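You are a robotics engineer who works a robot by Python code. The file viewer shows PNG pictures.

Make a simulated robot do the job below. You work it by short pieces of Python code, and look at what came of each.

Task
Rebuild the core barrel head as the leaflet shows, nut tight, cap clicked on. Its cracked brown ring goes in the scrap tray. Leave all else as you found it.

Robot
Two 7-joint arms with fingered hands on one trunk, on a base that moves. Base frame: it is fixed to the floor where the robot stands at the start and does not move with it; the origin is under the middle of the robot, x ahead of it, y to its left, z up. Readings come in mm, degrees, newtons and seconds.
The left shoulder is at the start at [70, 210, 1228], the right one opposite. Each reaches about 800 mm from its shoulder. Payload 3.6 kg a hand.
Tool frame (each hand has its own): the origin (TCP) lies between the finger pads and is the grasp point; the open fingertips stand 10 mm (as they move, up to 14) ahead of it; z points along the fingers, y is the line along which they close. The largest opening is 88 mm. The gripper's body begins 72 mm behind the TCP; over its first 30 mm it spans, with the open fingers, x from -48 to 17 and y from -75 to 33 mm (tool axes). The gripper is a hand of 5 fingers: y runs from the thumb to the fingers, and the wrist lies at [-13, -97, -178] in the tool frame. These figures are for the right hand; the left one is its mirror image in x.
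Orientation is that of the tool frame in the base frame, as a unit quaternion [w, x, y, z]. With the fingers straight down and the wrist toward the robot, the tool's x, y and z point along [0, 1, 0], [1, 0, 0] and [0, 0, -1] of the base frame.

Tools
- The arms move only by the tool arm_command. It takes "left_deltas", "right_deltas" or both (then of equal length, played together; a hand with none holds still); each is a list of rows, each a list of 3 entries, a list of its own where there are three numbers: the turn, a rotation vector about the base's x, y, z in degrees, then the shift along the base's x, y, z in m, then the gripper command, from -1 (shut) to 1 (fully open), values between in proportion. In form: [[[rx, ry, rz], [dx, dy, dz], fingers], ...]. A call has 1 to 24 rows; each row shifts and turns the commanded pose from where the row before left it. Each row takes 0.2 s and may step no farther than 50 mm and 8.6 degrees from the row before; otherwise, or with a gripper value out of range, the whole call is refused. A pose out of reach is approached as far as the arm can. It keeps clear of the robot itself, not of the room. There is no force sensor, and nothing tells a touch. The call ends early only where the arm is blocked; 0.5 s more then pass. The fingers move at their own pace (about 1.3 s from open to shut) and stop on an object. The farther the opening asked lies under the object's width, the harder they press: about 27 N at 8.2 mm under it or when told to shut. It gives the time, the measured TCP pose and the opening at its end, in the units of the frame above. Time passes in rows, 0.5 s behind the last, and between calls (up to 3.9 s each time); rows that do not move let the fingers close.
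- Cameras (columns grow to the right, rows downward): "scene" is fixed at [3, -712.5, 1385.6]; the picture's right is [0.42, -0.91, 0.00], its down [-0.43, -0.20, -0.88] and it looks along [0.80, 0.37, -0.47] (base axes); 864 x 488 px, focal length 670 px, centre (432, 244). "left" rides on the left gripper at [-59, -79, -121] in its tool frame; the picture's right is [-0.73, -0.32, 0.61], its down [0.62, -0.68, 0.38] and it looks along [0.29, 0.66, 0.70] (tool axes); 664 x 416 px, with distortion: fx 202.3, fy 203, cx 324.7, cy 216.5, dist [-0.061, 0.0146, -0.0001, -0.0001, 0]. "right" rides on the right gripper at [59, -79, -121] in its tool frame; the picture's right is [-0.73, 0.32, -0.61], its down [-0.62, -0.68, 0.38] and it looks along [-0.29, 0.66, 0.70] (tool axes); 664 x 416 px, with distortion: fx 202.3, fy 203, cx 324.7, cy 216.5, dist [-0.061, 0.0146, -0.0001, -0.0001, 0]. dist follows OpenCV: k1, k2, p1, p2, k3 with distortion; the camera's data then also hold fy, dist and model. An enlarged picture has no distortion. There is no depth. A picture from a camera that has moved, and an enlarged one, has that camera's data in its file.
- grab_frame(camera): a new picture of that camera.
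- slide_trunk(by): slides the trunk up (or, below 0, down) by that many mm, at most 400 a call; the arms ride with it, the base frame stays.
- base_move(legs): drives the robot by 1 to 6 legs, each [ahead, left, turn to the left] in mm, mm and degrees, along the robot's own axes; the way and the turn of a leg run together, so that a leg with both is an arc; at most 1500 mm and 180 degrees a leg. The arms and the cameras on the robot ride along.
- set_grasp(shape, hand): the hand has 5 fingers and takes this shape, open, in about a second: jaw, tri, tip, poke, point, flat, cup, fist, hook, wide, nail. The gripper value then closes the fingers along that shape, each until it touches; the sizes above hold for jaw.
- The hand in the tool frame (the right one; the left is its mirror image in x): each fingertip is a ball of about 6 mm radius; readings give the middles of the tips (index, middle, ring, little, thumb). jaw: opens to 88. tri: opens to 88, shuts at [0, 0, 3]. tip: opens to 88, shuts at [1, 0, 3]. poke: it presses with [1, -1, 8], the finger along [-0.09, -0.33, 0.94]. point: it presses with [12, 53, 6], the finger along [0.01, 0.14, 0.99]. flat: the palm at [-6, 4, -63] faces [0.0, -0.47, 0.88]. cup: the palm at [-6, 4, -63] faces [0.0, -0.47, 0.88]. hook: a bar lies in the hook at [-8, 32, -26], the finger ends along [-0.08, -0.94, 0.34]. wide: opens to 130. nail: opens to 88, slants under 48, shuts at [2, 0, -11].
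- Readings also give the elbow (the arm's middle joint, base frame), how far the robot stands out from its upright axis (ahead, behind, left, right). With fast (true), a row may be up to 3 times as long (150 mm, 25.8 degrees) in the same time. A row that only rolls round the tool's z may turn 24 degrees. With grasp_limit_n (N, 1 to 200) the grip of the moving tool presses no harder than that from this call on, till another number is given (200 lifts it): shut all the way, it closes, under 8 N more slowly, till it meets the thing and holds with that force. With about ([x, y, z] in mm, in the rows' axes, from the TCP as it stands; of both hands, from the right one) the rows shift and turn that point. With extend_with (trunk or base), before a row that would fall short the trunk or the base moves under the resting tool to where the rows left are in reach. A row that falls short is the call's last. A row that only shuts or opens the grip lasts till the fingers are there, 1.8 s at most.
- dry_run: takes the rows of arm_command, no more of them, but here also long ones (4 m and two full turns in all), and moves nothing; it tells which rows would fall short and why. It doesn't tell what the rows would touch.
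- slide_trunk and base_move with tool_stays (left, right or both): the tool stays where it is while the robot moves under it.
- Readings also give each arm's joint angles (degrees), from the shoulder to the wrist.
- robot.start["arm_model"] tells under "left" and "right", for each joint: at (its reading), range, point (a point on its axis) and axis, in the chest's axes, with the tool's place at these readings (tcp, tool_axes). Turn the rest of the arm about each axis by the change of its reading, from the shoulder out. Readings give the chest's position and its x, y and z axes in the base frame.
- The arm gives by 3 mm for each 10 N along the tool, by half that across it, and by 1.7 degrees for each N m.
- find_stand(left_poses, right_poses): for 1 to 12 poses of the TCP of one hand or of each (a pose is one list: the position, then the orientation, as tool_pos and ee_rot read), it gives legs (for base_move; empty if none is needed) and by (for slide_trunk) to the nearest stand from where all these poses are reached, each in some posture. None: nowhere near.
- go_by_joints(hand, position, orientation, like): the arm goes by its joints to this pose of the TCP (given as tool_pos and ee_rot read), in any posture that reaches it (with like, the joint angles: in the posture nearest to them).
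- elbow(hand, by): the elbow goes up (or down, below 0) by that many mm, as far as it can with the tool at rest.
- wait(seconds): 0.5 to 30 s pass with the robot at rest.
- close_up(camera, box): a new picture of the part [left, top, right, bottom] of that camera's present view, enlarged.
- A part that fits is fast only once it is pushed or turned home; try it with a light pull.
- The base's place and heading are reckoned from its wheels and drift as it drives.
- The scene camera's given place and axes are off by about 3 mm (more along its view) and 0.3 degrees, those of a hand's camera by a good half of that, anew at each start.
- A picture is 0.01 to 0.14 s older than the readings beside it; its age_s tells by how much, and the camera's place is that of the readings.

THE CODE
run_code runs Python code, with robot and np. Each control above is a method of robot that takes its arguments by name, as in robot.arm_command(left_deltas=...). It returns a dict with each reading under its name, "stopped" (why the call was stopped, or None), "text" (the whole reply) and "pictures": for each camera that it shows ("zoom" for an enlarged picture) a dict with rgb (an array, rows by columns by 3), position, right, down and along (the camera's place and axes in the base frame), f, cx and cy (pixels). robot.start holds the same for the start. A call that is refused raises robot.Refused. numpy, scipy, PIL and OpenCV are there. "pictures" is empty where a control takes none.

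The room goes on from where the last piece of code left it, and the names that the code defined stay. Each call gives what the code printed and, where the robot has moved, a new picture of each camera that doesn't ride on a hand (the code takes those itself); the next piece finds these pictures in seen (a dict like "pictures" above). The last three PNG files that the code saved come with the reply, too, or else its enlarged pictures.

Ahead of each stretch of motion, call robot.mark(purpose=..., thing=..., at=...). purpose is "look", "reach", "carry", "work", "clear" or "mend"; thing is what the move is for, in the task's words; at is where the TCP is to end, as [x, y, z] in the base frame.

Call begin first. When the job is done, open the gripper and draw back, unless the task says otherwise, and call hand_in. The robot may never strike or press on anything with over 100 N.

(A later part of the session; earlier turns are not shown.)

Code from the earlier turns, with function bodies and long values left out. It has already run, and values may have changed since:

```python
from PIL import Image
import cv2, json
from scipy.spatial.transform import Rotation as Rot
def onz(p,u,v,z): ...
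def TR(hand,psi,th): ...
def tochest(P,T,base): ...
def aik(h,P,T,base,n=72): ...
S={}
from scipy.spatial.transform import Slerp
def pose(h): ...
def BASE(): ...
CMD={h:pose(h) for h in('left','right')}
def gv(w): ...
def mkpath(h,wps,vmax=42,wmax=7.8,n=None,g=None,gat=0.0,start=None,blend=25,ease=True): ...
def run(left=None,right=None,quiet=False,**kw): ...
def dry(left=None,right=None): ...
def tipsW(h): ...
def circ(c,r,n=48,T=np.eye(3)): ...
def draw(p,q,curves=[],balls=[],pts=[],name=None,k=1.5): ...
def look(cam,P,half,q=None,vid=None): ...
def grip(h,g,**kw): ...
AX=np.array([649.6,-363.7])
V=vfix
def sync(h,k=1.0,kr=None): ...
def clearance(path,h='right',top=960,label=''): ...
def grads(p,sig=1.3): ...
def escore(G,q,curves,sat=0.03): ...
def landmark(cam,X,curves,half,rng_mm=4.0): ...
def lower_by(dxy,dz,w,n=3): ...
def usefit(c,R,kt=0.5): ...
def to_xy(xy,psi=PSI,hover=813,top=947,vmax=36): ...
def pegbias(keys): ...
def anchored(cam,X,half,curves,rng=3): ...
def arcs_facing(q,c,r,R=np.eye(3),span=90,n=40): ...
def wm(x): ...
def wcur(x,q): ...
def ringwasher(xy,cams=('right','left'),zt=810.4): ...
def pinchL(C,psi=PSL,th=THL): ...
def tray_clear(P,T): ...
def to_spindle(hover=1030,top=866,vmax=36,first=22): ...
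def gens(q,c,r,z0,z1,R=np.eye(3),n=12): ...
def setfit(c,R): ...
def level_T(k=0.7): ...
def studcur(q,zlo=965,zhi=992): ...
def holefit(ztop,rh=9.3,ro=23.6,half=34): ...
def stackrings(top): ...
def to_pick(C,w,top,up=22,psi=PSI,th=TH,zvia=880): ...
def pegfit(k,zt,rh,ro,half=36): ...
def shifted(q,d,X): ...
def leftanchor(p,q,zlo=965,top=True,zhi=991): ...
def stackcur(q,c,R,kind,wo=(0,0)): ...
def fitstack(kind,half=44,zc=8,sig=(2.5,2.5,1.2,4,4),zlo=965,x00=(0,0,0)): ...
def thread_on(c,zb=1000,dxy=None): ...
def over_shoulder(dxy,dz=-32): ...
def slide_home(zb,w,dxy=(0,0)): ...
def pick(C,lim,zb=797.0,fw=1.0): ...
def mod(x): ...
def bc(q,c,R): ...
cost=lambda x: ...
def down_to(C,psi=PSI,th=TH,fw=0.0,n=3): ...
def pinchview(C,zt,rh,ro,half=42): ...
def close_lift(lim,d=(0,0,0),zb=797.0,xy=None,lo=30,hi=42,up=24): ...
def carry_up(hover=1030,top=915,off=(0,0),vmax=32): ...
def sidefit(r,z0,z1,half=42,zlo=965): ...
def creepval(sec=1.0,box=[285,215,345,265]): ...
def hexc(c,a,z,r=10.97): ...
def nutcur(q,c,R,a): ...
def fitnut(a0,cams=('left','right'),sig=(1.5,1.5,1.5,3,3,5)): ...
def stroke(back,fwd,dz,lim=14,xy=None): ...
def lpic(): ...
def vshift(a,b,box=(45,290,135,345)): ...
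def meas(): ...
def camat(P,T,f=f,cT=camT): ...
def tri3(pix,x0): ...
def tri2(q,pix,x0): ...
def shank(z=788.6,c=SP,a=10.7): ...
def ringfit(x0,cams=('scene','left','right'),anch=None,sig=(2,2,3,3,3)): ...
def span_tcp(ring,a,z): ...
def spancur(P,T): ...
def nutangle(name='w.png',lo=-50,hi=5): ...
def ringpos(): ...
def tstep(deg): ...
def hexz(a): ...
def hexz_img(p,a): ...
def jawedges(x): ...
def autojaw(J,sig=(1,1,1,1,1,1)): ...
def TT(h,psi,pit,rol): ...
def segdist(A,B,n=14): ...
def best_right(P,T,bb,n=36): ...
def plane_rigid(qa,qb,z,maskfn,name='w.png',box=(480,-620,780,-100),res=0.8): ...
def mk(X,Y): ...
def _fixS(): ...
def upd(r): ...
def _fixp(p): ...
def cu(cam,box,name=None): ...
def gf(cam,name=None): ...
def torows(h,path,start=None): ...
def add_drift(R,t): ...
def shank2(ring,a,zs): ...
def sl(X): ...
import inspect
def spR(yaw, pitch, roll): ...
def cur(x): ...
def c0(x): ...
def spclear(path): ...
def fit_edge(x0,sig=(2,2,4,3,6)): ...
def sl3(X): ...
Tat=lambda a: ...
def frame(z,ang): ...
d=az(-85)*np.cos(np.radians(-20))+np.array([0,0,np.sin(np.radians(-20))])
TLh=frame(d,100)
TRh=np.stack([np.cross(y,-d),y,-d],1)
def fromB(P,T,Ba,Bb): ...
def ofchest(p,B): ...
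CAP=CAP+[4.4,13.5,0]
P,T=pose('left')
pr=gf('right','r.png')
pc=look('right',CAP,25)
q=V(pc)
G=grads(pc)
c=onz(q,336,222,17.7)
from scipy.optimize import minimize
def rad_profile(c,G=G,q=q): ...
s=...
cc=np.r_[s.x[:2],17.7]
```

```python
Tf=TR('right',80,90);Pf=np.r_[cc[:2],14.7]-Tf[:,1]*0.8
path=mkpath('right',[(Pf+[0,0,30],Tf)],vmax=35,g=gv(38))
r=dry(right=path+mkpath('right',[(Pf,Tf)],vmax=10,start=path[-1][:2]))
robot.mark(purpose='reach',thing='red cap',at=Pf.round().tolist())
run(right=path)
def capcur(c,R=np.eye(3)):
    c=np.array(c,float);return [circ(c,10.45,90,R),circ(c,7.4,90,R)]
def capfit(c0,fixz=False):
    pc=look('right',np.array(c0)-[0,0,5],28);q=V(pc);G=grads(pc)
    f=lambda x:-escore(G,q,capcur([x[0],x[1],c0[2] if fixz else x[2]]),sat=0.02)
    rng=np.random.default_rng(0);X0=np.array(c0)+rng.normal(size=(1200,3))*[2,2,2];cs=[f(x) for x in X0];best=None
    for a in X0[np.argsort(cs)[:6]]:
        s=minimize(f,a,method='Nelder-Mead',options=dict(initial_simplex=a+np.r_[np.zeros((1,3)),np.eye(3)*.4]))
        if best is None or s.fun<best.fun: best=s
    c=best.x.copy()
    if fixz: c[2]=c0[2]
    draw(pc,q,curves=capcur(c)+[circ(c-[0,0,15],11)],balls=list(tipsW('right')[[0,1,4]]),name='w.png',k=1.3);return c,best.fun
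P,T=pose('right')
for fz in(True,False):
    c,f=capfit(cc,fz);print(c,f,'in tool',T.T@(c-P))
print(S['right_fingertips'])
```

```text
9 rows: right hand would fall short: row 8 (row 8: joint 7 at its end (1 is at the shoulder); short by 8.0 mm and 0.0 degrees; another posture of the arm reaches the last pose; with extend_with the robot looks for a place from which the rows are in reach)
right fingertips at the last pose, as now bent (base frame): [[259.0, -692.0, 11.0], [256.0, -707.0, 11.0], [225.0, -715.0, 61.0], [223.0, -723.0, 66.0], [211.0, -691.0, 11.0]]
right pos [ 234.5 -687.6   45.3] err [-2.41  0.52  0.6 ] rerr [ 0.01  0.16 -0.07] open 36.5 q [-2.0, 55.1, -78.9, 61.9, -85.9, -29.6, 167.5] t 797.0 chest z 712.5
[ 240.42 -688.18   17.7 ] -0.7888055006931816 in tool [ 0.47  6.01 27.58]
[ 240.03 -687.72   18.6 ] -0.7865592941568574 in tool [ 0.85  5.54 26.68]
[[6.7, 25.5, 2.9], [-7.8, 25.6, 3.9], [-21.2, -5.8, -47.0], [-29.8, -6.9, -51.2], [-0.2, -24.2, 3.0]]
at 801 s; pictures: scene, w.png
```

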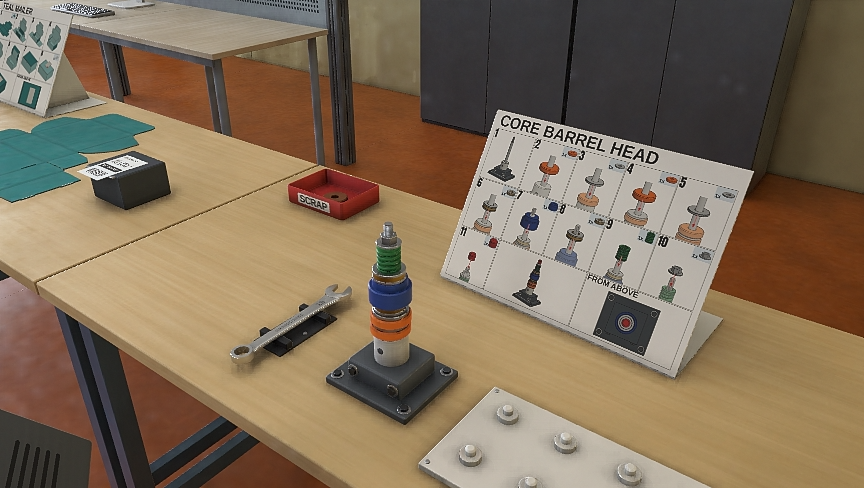

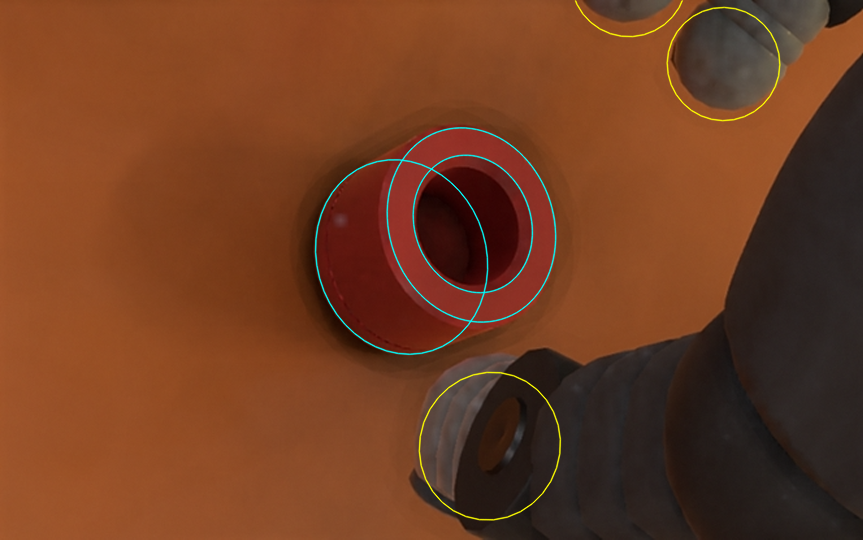

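```python
P,T=pose('right');Pc,Tc=CMD['right']
capw=Pc+Tc@np.array([0.65,5.8,27.1]);print(capw)
qn=np.array(S['right_joint angles'])
for ps in(55,65,95):
    Tn=TR('right',ps,90);Pn=capw+[0,0,-3.0]-Tn[:,1]*0.8
    Q,m,e=aik('right',Pn,Tn,BASE(),72);i=np.argmin(np.abs(Q-qn).sum(1)) if len(m) else None
    print(ps,Q[i].round() if i is not None else None)
    dry(right=mkpath('right',[(Pn+[0,0,17],Tn),(Pn,Tn)],vmax=9))
```

```text
[ 242.73 -688.49   17.6 ]
55 [  0.  47. -80.  56. -55. -34. 160.]
7 rows: every row is in reach
right fingertips at the last pose, as now bent (base frame): [[264.0, -704.0, 11.0], [256.0, -716.0, 10.0], [223.0, -709.0, 61.0], [217.0, -716.0, 66.0], [219.0, -681.0, 11.0]]
65 [ -1.  47. -77.  53. -72. -30. 165.]
5 rows: every row is in reach
right fingertips at the last pose, as now bent (base frame): [[265.0, -699.0, 11.0], [259.0, -713.0, 10.0], [226.0, -712.0, 61.0], [221.0, -719.0, 66.0], [217.0, -685.0, 11.0]]
95 [-16.  26.   5.  39. -61.  33.  63.]
5 rows: right hand would fall short: row 2, 3, 4 (row 2: joint 7 at its end (1 is at the shoulder); short by 6.0 mm and 6.0 degrees; another posture of the arm reaches the last pose; with extend_with the robot looks for a place from which the rows are in reach)
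right fingertips at the last pose, as now bent (base frame): [[264.0, -686.0, 11.0], [265.0, -701.0, 10.0], [236.0, -717.0, 61.0], [235.0, -726.0, 66.0], [215.0, -698.0, 11.0]]
at 804 s; pictures: scene
```

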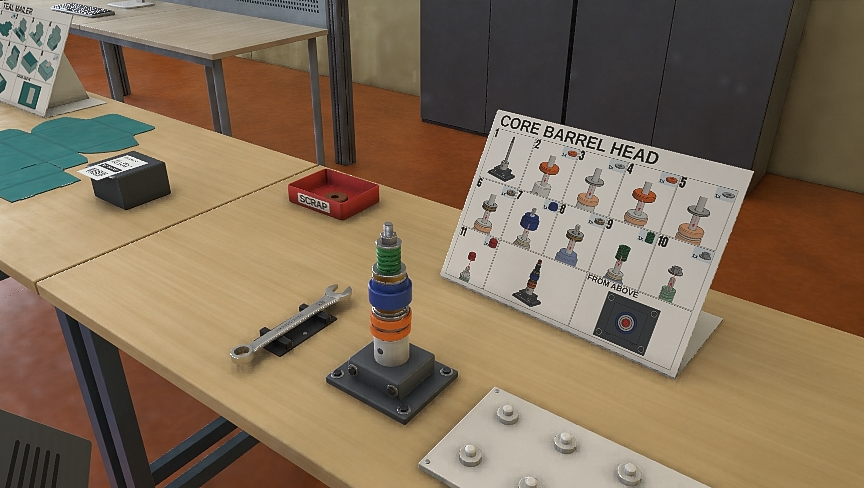

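```python
Tf=TR('right',55,90);Pf=capw+[0,0,-2.8]-Tf[:,1]*0.8
robot.mark(purpose='reach',thing='red cap',at=Pf.round().tolist())
run(right=mkpath('right',[(Pf+[0,0,17],Tf),(Pf,Tf)],vmax=9))
P,T=pose('right')
c,f=capfit(np.r_[capw[:2]+(P-Pf)[:2],17.7]);print(c,f,'in tool',T.T@(c-P))
print(S['right_fingertips'])
```

```text
right pos [ 241.4 -688.2   15.4] err [-0.68 -0.17  0.6 ] rerr [ 0.21 -0.15  0.03] open 36.5 q [-3.5, 46.6, -72.6, 56.8, -57.6, -32.6, 156.9] t 805.8 chest z 712.1
[ 239.59 -687.36   18.68] -0.7846518918444649 in tool [-0.33 -1.96 -3.28]
[[6.7, 25.5, 2.9], [-7.8, 25.6, 3.9], [-21.2, -5.8, -47.0], [-29.8, -6.9, -51.2], [-0.2, -24.2, 3.0]]
at 807 s; pictures: scene, w.png
```

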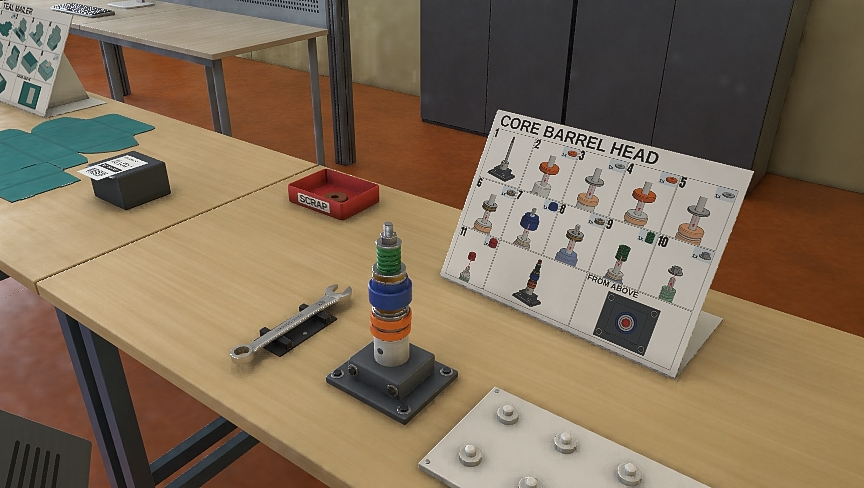

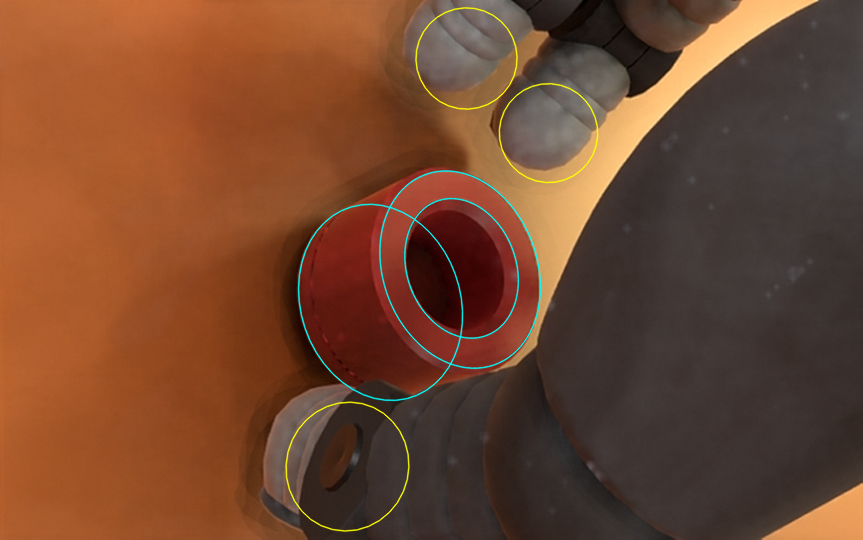

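```python
Pc,Tc=CMD['right'];P1=Pc+Tc@np.array([-0.4,-2.3,0])
robot.mark(purpose='reach',thing='red cap',at=P1.round().tolist())
run(right=[(P1,Tc,gv(31)),(P1,Tc,gv(27))],grasp_limit_n=6,quiet=True)
grip('right',-1,grasp_limit_n=6)
P,T=pose('right')
c,f=capfit(P+T@np.array([-0.3,0.6,-3.2]));print(c,f,'in tool',T.T@(c-P))
```

```text
right pos [ 238.9 -686.6   14.2] err [-1.06  0.44 -0.6 ] rerr [ 0.11 -0.2   0.03] open 17.0 q [-3.8, 46.5, -72.6, 56.7, -57.9, -32.8, 157.1] t 810.3 chest z 712.1
[[6.8, 11.8, 3.4], [-6.5, 13.2, 4.4], [-20.3, -5.9, -48.9], [-30.9, -7.0, -53.0], [0.2, -15.4, 2.0]]
[ 240.17 -689.98   16.65] -0.7960264308351439 in tool [-2.03  2.98 -2.45]
at 811 s; pictures: scene, w.png
```

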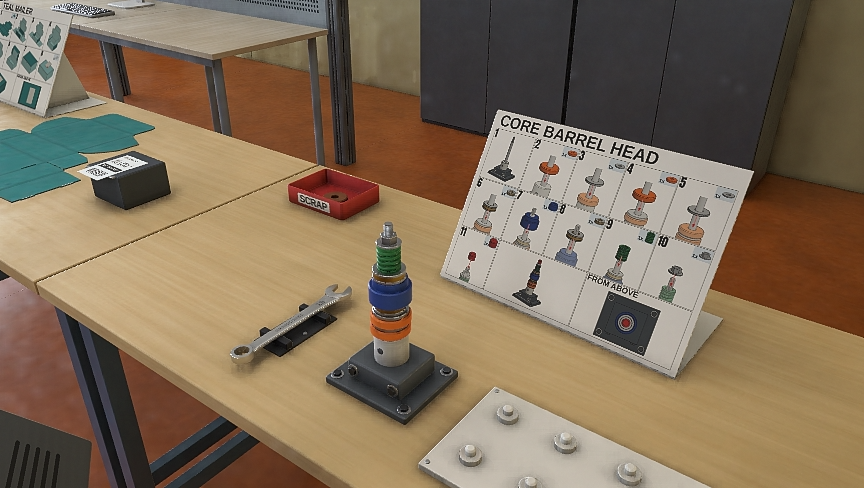

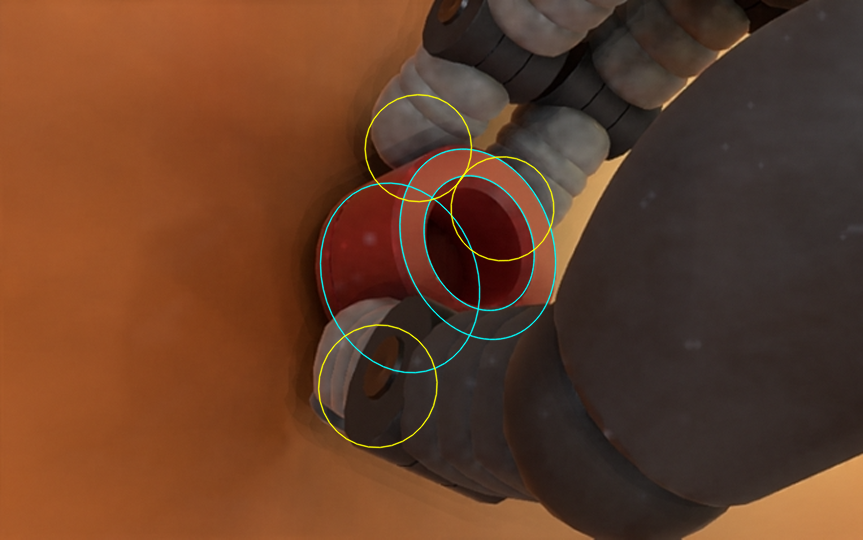

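```python
Pc,Tc=CMD['right']
robot.mark(purpose='carry',thing='red cap',at=[590,-275,1110])
run(right=[(Pc+[0,0,z],Tc,-1) for z in(4,12,25,45,70,95,110)])
def capfit5(c0,R0,cam='right',name='w.png',sig=(2,2,2,4,4)):
    pc=look(cam,np.array(c0)-R0[:,2]*5,28);q=V(pc);G=grads(pc)
    RR=lambda x:R0@Rot.from_rotvec(np.radians([x[3],x[4],0])).as_matrix()
    f=lambda x:-escore(G,q,capcur(x[:3],RR(x)),sat=0.02)
    rng=np.random.default_rng(0);X0=np.r_[c0,0,0]+rng.normal(size=(2000,5))*sig;cs=[f(x) for x in X0];best=None
    for a in X0[np.argsort(cs)[:8]]:
        s=minimize(f,a,method='Nelder-Mead',options=dict(initial_simplex=a+np.r_[np.zeros((1,5)),np.diag([.4,.4,.4,2,2])],maxfev=700))
        if best is None or s.fun<best.fun: best=s
    c=best.x[:3];R=RR(best.x)
    draw(pc,q,curves=capcur(c,R)+[circ(c-R[:,2]*15,11,48,R)],balls=list(tipsW(cam)[[0,1,4]]),name=name,k=1.3);return c,R,best.fun
P,T=pose('right');FL=np.diag([1,-1,-1.])
c,R,f=capfit5(P+T@np.array([-1,1.5,-2.8]),T@FL);print(f,'in tool',T.T@(c-P),T.T@R[:,2]);print(S['right_fingertips'])
```

```text
right pos [ 239.1 -686.9  124.5] err [-0.86  0.14 -0.3 ] rerr [ 0.05  0.15 -0.08] open 16.2 q [-9.6, 68.7, -70.1, 93.3, -40.0, -43.6, 140.4] t 813.9 chest z 712.1
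-0.78723049549819 in tool [-2.73  3.61 -0.28] [ 0.03  0.05 -1.  ]
[[6.8, 11.8, 3.4], [-7.7, 13.6, 3.4], [-20.8, -2.9, -54.9], [-30.2, -4.9, -58.2], [0.2, -15.4, 2.0]]
at 815 s; pictures: scene, w.png
```

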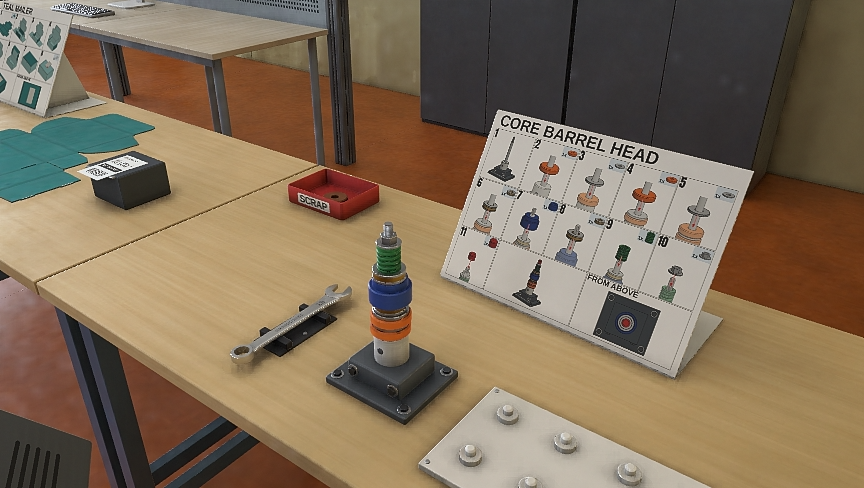

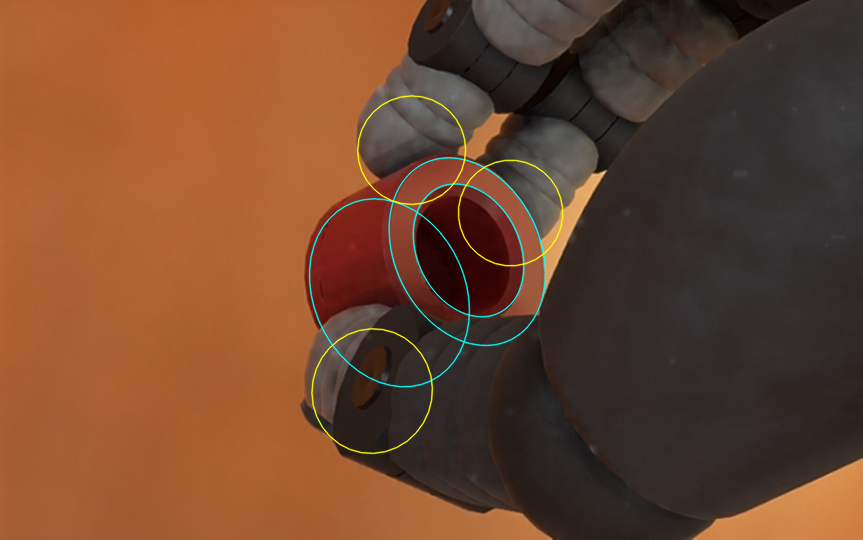

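```python
BOXR=[285,215,365,285]
i0=cu('right',BOXR)['rgb']
robot.mark(purpose='carry',thing='red cap',at=[239,-687,640])
for by in(400,116):
    r=upd(robot.slide_trunk(by=by));print(r['stopped'],BASE())
    if r['stopped']: break
for h in('left','right'): sync(h,1.0)
i1=cu('right',BOXR)['rgb'];Image.fromarray(np.hstack([i0,i1])).save('w.png')
print(pose('right')[0],S['right_joint angles'],S['right_opening'],pose('left')[0],S['left_joint angles'])
```

```text
None (114.9, -230.29999999999998, np.float64(-10.462682859034203), 1113.4)
None (115.60000000000001, -230.39999999999998, np.float64(-10.457048594703192), 1229.9)
[ 239.3 -686.5  638.7] [-7.9, 68.8, -72.4, 93.1, -40.0, -44.0, 141.2] 14.3 [ 384.7 -163.5  958.8] [-28.1, 55.9, -19.0, 119.3, 162.5, -57.2, -139.0]
at 826 s; pictures: scene, w.png
```

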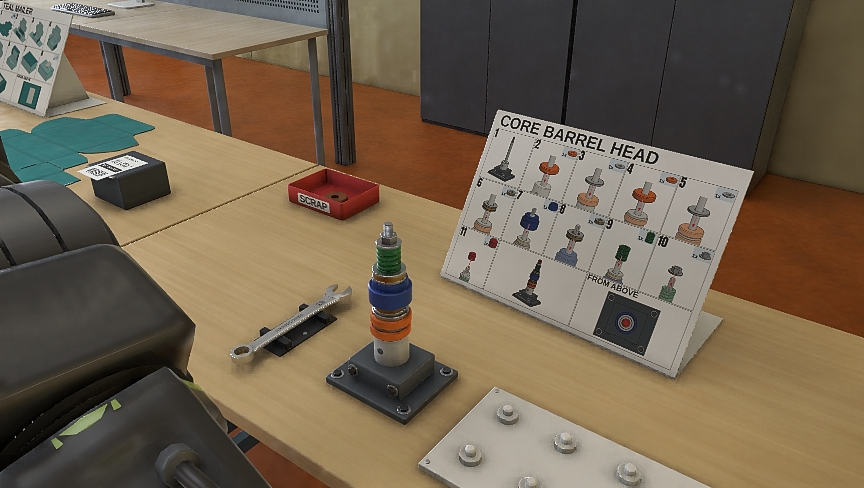

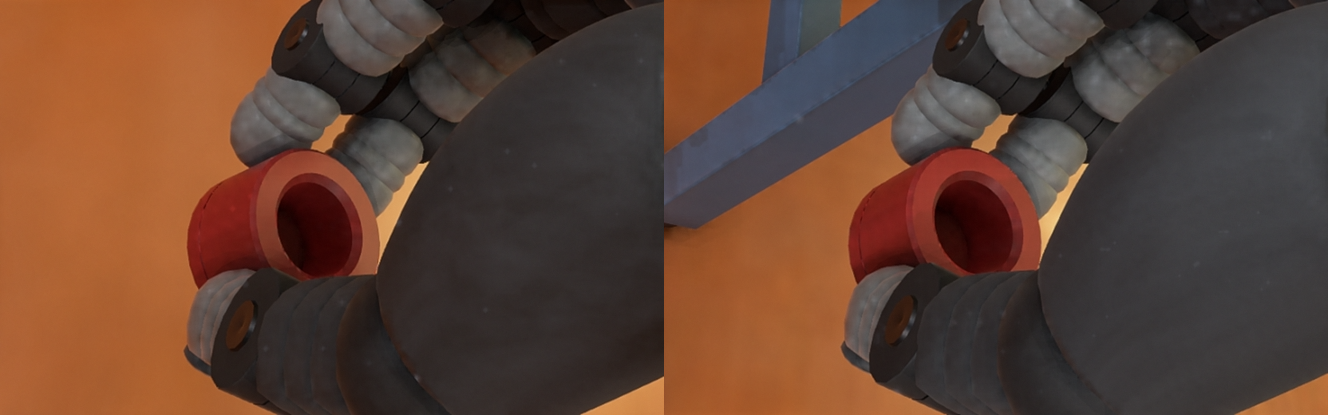

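```python
HO=np.array([590,-270,1125.]);B=BASE()
def near(h,P,T,q0,B=None):
    Q,m,e=aik(h,P,T,B or BASE(),72)
    if not len(m): return None
    i=np.argmin(np.abs(Q-q0).sum(1)-1.5*np.minimum(m,25));return Q[i].round(),int(m[i]),e[i].round()
print('R',near('right',HO,TRh,np.array(S['right_joint angles'])));print('L',near('left',HO,TLh,np.array(S['left_joint angles'])))
Pc,Tc=CMD['right'];sR=Slerp([0,1],Rot.from_matrix([Tc,TRh]));print(np.degrees(Rot.from_matrix(TRh@Tc.T).magnitude()))
rp=mkpath('right',[(np.array([300,-610,820.]),sR(0.25).as_matrix()),(np.array([430,-470,1020.]),sR(0.62).as_matrix()),(np.array([540,-330,1115.]),sR(0.92).as_matrix()),(HO,TRh)],vmax=46,wmax=8.2)
PLpre=HO-d*75
lp=mkpath('left',[(np.array([470,-130,1060.]),TLh),(PLpre,TLh)],n=len(rp)-3,g=gv(42),gat=0.3)
print(len(rp));clearance(rp);clearance(lp,'left')
dry(left=lp,right=rp)
```

```text
R (array([ 42.,  37., -62., 107.,   9.,  12., 150.]), 21, array([ 295., -643., 1046.]))
L (array([ 26.,  35., -25., 106., 137., -46., -85.]), 27, array([ 384.,  104., 1009.]))
114.14174758108767
18
clear  {'cam': 152, 'brk': 138, 'wrist': 109, 'base': 83, 'body': 59, 'palm': 50, 'thenar': 108, 'thumb': 137, 'index': 129}
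clear  {'cam': 309, 'brk': 322, 'wrist': 325, 'base': 293, 'body': 264, 'palm': 246, 'thenar': 258, 'thumb': 196, 'index': 214}
18 rows: every row is in reach
left fingertips at the last pose, as now bent (base frame): [[575.0, -212.0, 1150.0], [591.0, -205.0, 1147.0], [599.0, -160.0, 1167.0], [608.0, -156.0, 1169.0], [582.0, -211.0, 1155.0]]
right fingertips at the last pose, as now bent (base frame): [[600.0, -276.0, 1133.0], [600.0, -271.0, 1119.0], [587.0, -323.0, 1088.0], [585.0, -323.0, 1077.0], [573.0, -277.0, 1127.0]]
at 829 s; pictures: scene
```

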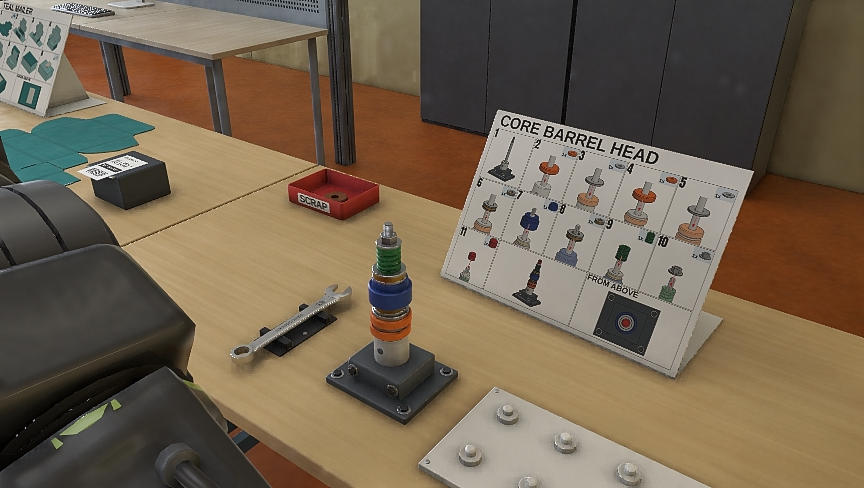

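```python
robot.mark(purpose='carry',thing='red cap',at=HO.round().tolist())
rp=mkpath('right',[(np.array([300,-610,820.]),sR(0.25).as_matrix()),(np.array([430,-470,1020.]),sR(0.62).as_matrix()),(np.array([540,-330,1115.]),sR(0.92).as_matrix()),(HO,TRh)],n=21)
PLpre=HO-d*60
lp=mkpath('left',[(np.array([470,-130,1060.]),TLh),(PLpre,TLh)],n=len(rp)-2,g=gv(42),gat=0.3)
run(left=lp,right=rp,grasp_limit_n=6)
i1=cu('right',BOXR)['rgb'];Image.fromarray(np.hstack([i0,i1])).save('w.png')
pl=look('left',pose('right')[0],45);Image.fromarray(pl['rgb']).save('l.png')
pf=gf('left','t.png')
```

```text
left pos [ 584.6 -214.4 1147.4] err [-0.49 -0.57  1.88] rerr [ 0.11  0.07 -0.07] open 40.4 q [19.8, 38.1, -12.6, 110.7, 136.5, -52.4, -78.3] t 834.6 chest z 1228.8
right pos [ 589.7 -267.9 1123.7] err [-0.3  2.1 -1.3] rerr [-0.1   0.15 -0.09] open 14.4 q [44.3, 38.4, -65.3, 108.5, 24.8, 11.6, 136.2] t 834.6 chest z 1228.8
at 835 s; pictures: scene, w.png, l.png, t.png
```

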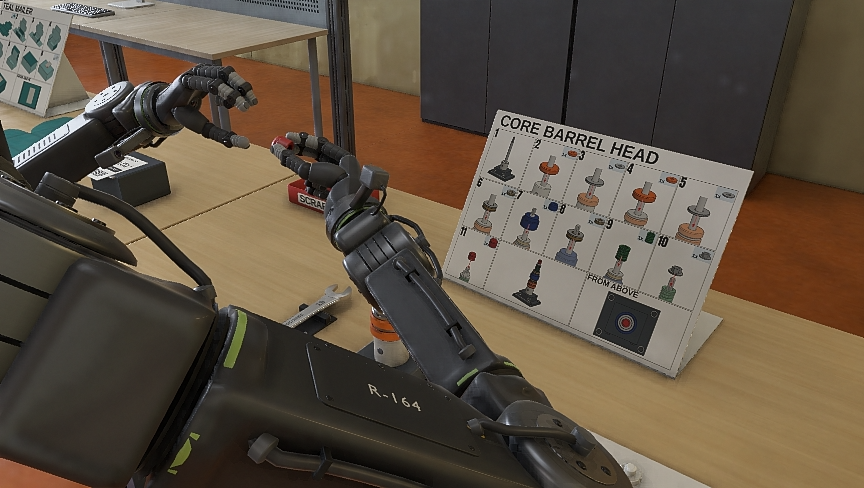

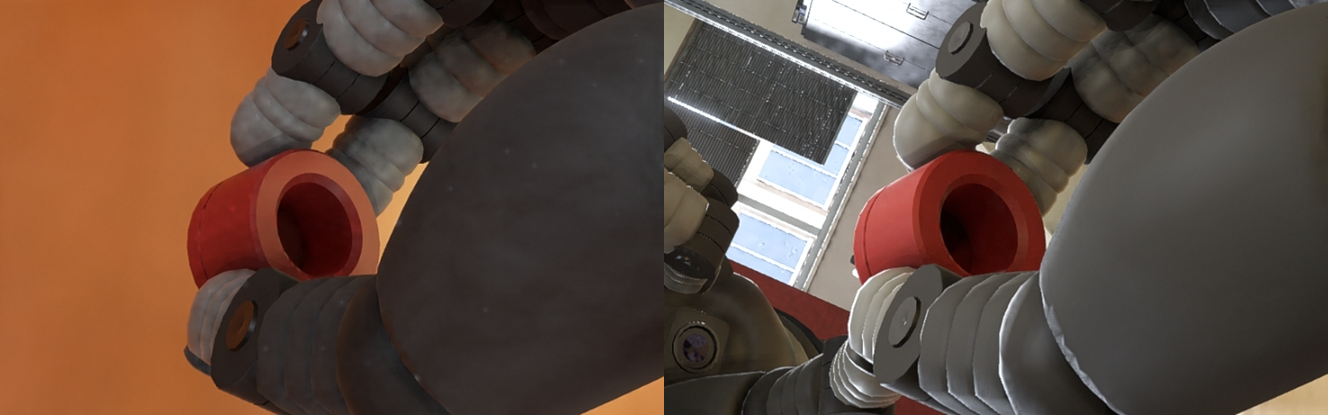

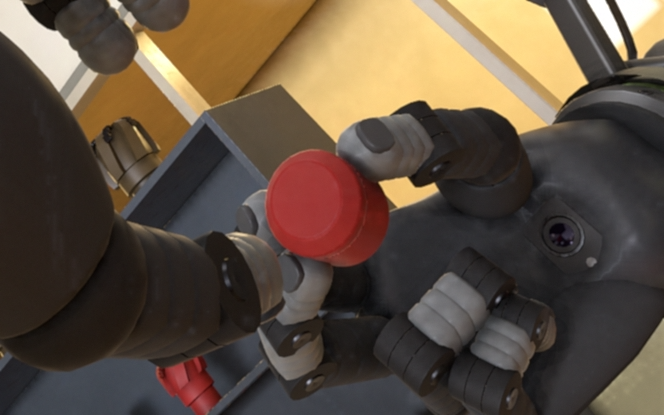

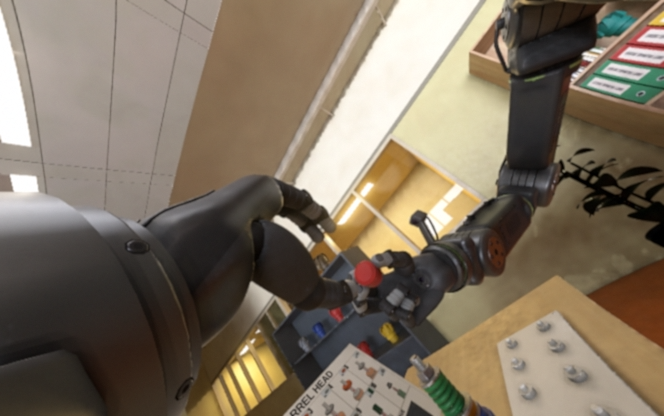

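```python
Pr,Tr=pose('right');Pl,Tl=pose('left')
def redm(p):
    a=p['rgb'].astype(float);return ((a[...,0]>1.9*a[...,1]+8)&(a[...,0]>1.9*a[...,2]+8)&(np.abs(a[...,1]-a[...,2])<0.16*a[...,0]+4))
def capR(n):
    n=n/np.linalg.norm(n);x=np.cross([0.3,0.2,0.9],n);x/=np.linalg.norm(x);return np.c_[x,np.cross(n,x),n]
def capcurves(c,n,q,rt=8.4):
    """c centre of open face, n from open to closed end; visible edges for camera q"""
    R=capR(n);v=q['position']-(c+n*9);out=[]
    top=(v@n)>0;vp=v-(v@n)*n;dist=np.linalg.norm(vp);a0=np.arctan2(vp@R[:,1],vp@R[:,0]);hw=np.arccos(min(11/max(dist,11.01),1))
    arcf=lambda h,r,a,b,k=40:c+n*h+r*(np.cos(np.linspace(a,b,k))[:,None]*R[:,0]+np.sin(np.linspace(a,b,k))[:,None]*R[:,1])
    if top: out=[arcf(17.7,rt,0,2*np.pi,70),arcf(15.2,11,a0+hw,a0+2*np.pi-hw),arcf(0.6,11,a0-hw,a0+hw)]
    else: out=[arcf(0,10.45,0,2*np.pi,70),arcf(0,7.4,0,2*np.pi,60),arcf(15.2,11,a0-hw,a0+hw)]
    for s in(1,-1):
        e=11*(np.cos(a0+s*hw)*R[:,0]+np.sin(a0+s*hw)*R[:,1]);out.append(c+e+n*np.linspace(1,15,16)[:,None])
    return out
def capfull(c0,n0,cams,sig=(1.5,1.5,1.5,4,4),name='w.png',pics=None,rt=8.4):
    data=[]
    for cm in cams:
        p=pics[cm] if pics else look(cm,np.array(c0)+n0*9,26);data.append((cm,p,V(p),grads(p)))
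    R0=capR(n0)
    def un(x):
        n=R0@Rot.from_rotvec(np.radians([x[3],x[4],0])).as_matrix()[:,2];return np.array(x[:3])-n*9,n
    f=lambda x:-sum(escore(G,q,capcurves(*un(x),q,rt),sat=0.02) for cm,p,q,G in data)/len(data)
    rng=np.random.default_rng(0);X0=np.r_[np.array(c0)+n0*9,0,0]+rng.normal(size=(900,5))*sig;cs=[f(x) for x in X0];best=None
    for a in X0[np.argsort(cs)[:6]]:
        s=minimize(f,a,method='Nelder-Mead',options=dict(initial_simplex=a+np.r_[np.zeros((1,5)),np.diag([.4,.4,.4,2,2])],maxfev=500,xatol=.03,fatol=1e-4))
        if best is None or s.fun<best.fun: best=s
    c,n=un(best.x)
    ims=[cv2.resize(draw(p,q,curves=capcurves(c,n,q,rt),k=1.0),(664,416) if cm!='scene' else (736,416)) for cm,p,q,G in data]
    if name: Image.fromarray(np.hstack(ims)).save(name)
    return c,n,round(-best.fun,2)
c0=Pr+Tr@np.array([-1,1.5,-2]);n0=Tr[:,2]
for cams,nm in[(('left',),'a.png'),(('right',),'b.png'),(('left','right'),'w.png')]:
    c,n,f=capfull(c0,n0,cams,sig=(2,2,2,5,5),name=nm)
    print(cams,f,'mid in R',(Tr.T@(c+9*n-Pr)).round(1),(Tr.T@n).round(3),'mid in L',(Tl.T@(c+9*n-Pl)).round(1),(Tl.T@n).round(3))
print(S['left_fingertips'],S['right_fingertips'])
```

```text
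('left',) 0.73 mid in R [ 0.1 -1.   3.1] [-0.01 -0.01  1.  ] mid in L [-1.1 -3.5 55.5] [-0.01 -0.01 -1.  ]
('right',) 0.61 mid in R [-2.6  1.3  7.1] [-0.03 -0.01  1.  ] mid in L [ 0.5 -6.7 51.6] [-0.01 -0.03 -1.  ]
('left', 'right') 0.58 mid in R [-0.2 -1.2  3.4] [0.05 0.04 1.  ] mid in L [-1.4 -3.7 55.2] [ 0.05  0.04 -1.  ]
[[-6.5, 27.2, 3.6], [7.5, 26.6, 2.5], [20.9, -5.1, -46.4], [30.5, -6.9, -53.1], [-0.1, -27.3, 3.0]] [[6.5, 11.7, 3.4], [-7.7, 13.6, 3.4], [-20.8, -2.9, -54.9], [-30.2, -4.9, -58.2], [-0.4, -15.0, 2.5]]
at 835 s; pictures: a.png, b.png, w.png
```

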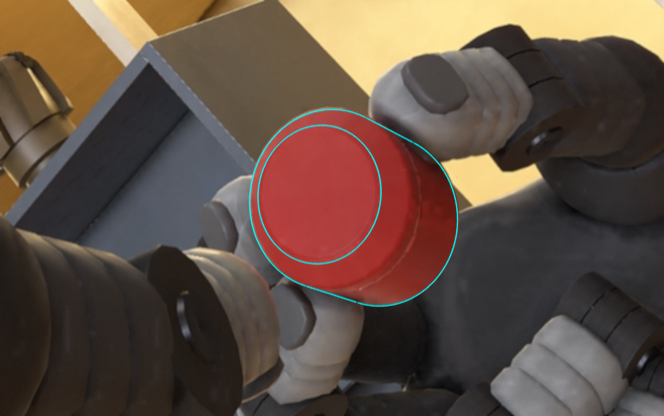

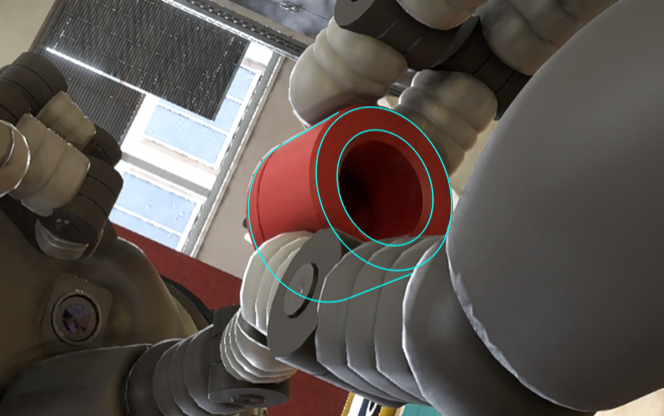

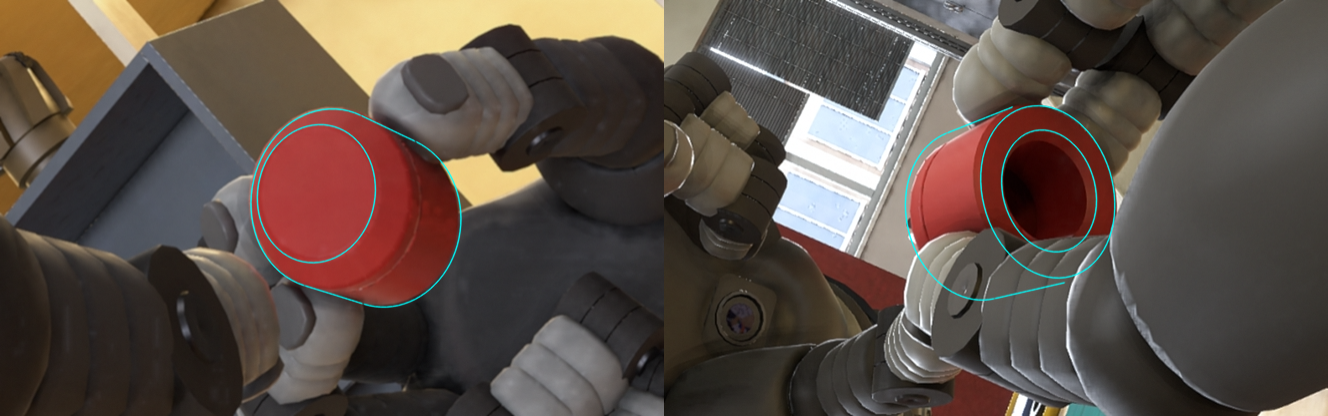

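```python
midL=np.array([-1.1,-3.6,55.2]);goal=np.array([0.4,0.5,6.2])
mv=midL-goal
tr=(tipsW('right')[[0,1,4]]-Pl)@Tl-mv
print('right tips in final L',tr.round(1),np.degrees(np.arctan2(tr[:,1],tr[:,0])).round())
tlc=np.array([[-6.8,13,3.3],[7.5,13,3.3],[0,-15.3,2.3]]);tlo=np.array(S['left_fingertips'])[[0,1,4]]
print(np.linalg.norm(tr[:,None]-tlc[None],axis=2).round(1));print(np.linalg.norm(tr[:,None]-tlo[None],axis=2).round(1))
Pc,Tc=CMD['left'];P1=Pc+Tc@mv
lp=mkpath('left',[(P1-Tc[:,2]*25,Tc),(P1,Tc)],vmax=14,g=gv(36),gat=0.0)
TLs=TR('left',180,90)
dry(left=lp+mkpath('left',[(P1-Tc[:,2]*10,Tc),(np.r_[AX,1060]+[-20,30,30],Slerp([0,1],Rot.from_matrix([Tc,TLs]))(0.7).as_matrix()),(np.r_[AX,1060],TLs),(np.r_[AX,1020],TLs)],start=(P1,Tc)))
```

```text
right tips in final L [[ 14.2   4.    6.2]
 [ 12.9 -10.3   6.3]
 [-13.4   3.3   7.1]] [ 16. -39. 166.]
[[23.1 11.6 24.3]
 [30.6 24.1 14.3]
 [12.3 23.3 23.4]]
[[31.2 23.9 34.5]
 [42.3 37.5 21.6]
 [25.1 31.6 33.6]]
17 rows: every row is in reach
left fingertips at the last pose, as now bent (base frame): [[641.0, -400.0, 1018.0], [655.0, -400.0, 1018.0], [668.0, -368.0, 1068.0], [678.0, -367.0, 1074.0], [648.0, -346.0, 1018.0]]
at 835 s; pictures: scene
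```

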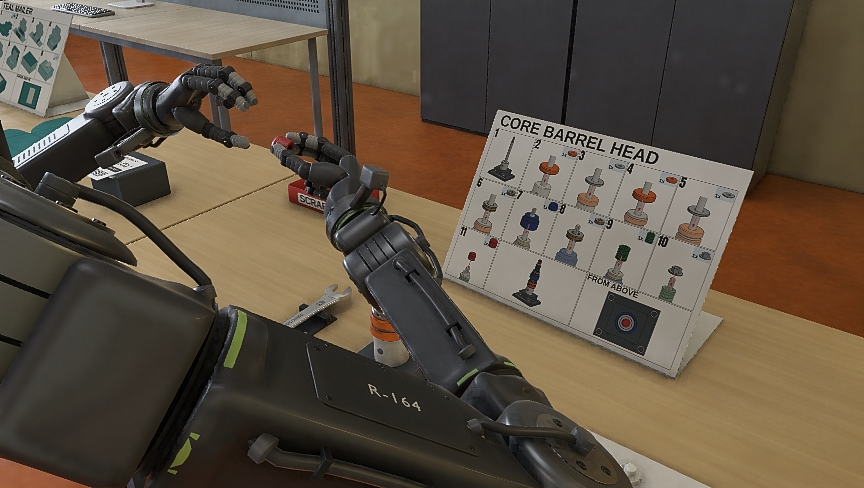

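```python
robot.mark(purpose='reach',thing='red cap',at=P1.round().tolist())
run(left=lp,grasp_limit_n=6)
Pr,Tr=pose('right');Pl,Tl=pose('left')
c,n,f=capfull(Pl+Tl@(goal+[0,0,9]),-Tl[:,2],('left',),sig=(2,2,2,3,3),name='a.png')
print(f,'mid in L',(Tl.T@(c+9*n-Pl)).round(1),(Tl.T@n).round(3),'in R',(Tr.T@(c+9*n-Pr)).round(1))
p=look('scene',Pl,45);Image.fromarray(p['rgb']).save('z.png')
pr=look('right',Pr,40);draw(pr,V(pr),balls=list(tipsW('left')[[0,1,4]]),name='r.png',k=1.2)
print(S['left_fingertips'],S['right_opening'])
```

```text
left pos [ 589.6 -259.5 1124.9] err [ 1.39 -1.2   0.18] rerr [ 0.11  0.07 -0.07] open 36.7 q [22.4, 33.0, -19.4, 108.2, 132.1, -49.3, -80.6] t 836.0 chest z 1226.5
0.78 mid in L [-1.4  0.1  7.2] [-0.02  0.04 -1.  ] in R [-2.1 -0.2  1.6]
[[-6.8, 24.1, 2.9], [6.7, 23.6, 2.5], [21.4, -5.8, -45.8], [31.7, -5.8, -51.5], [0.0, -24.9, 3.2]] 16.4
at 836 s; pictures: scene, a.png, z.png, r.png
```

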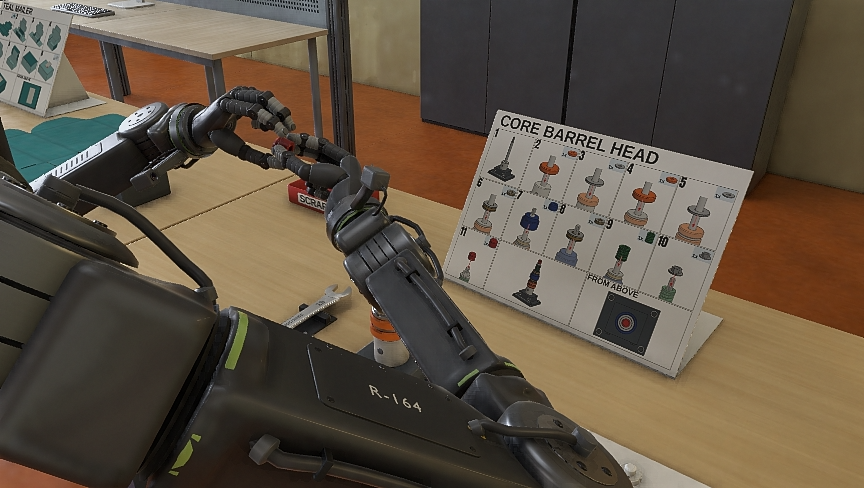

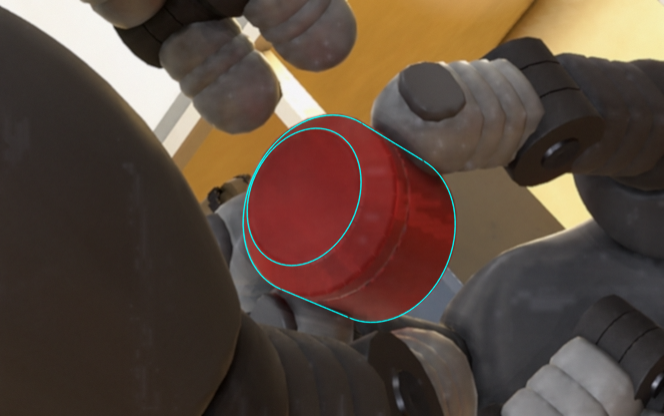

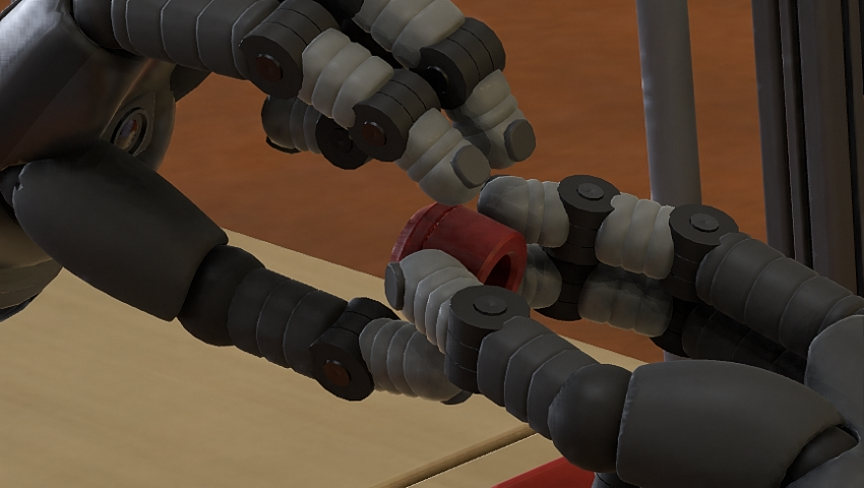

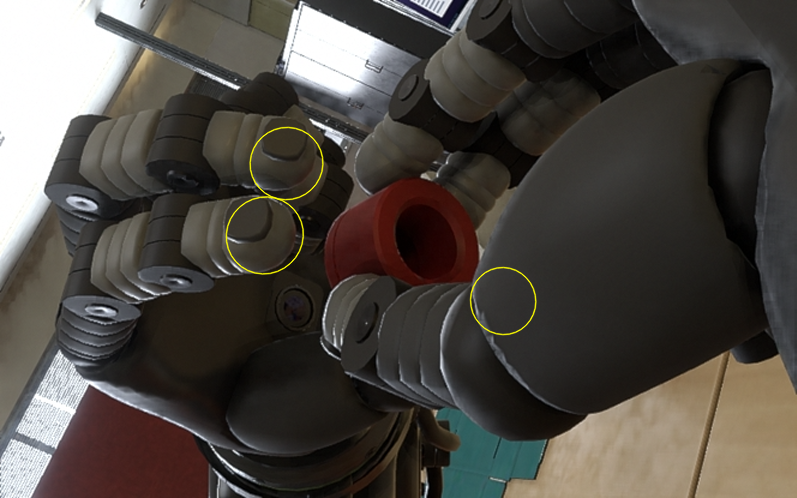

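```python
qs=V(p)
draw(p,qs,curves=capcurves(c,n,qs),balls=list(tipsW('left')[[0,1,4]]),name='z.png',k=1.3)
pl=look('left',c+9*n,40);draw(pl,V(pl),curves=capcurves(c,n,V(pl)),balls=list(tipsW('left')[[0,1,4]]),name='l.png',k=1.3)
```

```text
at 836 s; pictures: z.png, l.png
```

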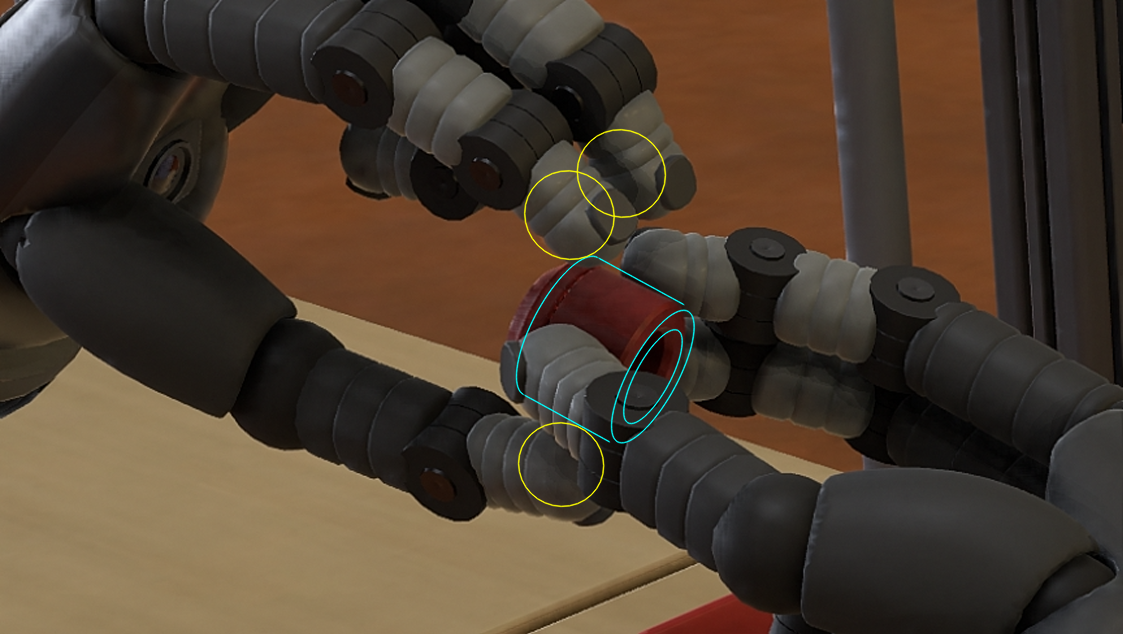

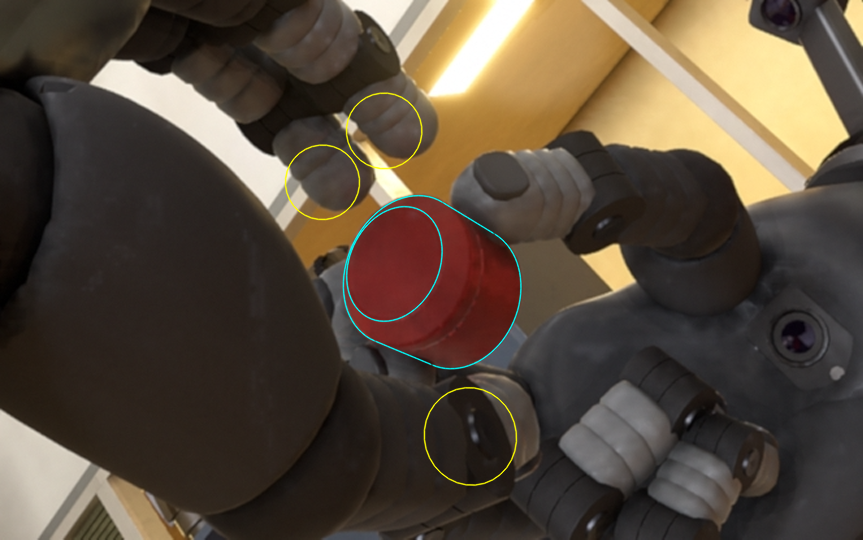

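```python
Pc,Tc=CMD['left'];P1=Pc+Tc@np.array([-1.2,-0.2,0.9])
robot.mark(purpose='reach',thing='red cap',at=P1.round().tolist())
run(left=[(P1,Tc,gv(30)),(P1,Tc,gv(26))],grasp_limit_n=6,quiet=True)
grip('left',-1,grasp_limit_n=6)
Pr,Tr=pose('right');Pl,Tl=pose('left')
c,n,f=capfull(Pl+Tl@(goal+[0,0,9]),-Tl[:,2],('left',),sig=(2,2,2,3,3),name='a.png')
print(f,'mid in L',(Tl.T@(c+9*n-Pl)).round(1),(Tl.T@n).round(3),S['left_opening'],S['right_opening'])
p=look('scene',Pl,35);Image.fromarray(p['rgb']).save('z.png')
pr=look('right',Pr,30);Image.fromarray(pr['rgb']).save('r.png')
```

```text
left pos [ 587.2 -260.  1125.4] err [ 0.07 -0.89  1.37] rerr [-0.07  0.1   0.17] open 15.5 q [22.2, 33.0, -19.5, 108.5, 131.9, -49.1, -80.5] t 839.3 chest z 1226.5
[[-6.9, 11.3, 2.8], [8.0, 12.8, 3.3], [20.9, -6.0, -50.0], [30.2, -7.0, -55.0], [-0.9, -15.3, 1.7]]
0.63 mid in L [ 1.7 -0.2  4.8] [ 0.03  0.01 -1.  ] 15.5 16.1
at 839 s; pictures: scene, a.png, z.png, r.png
```

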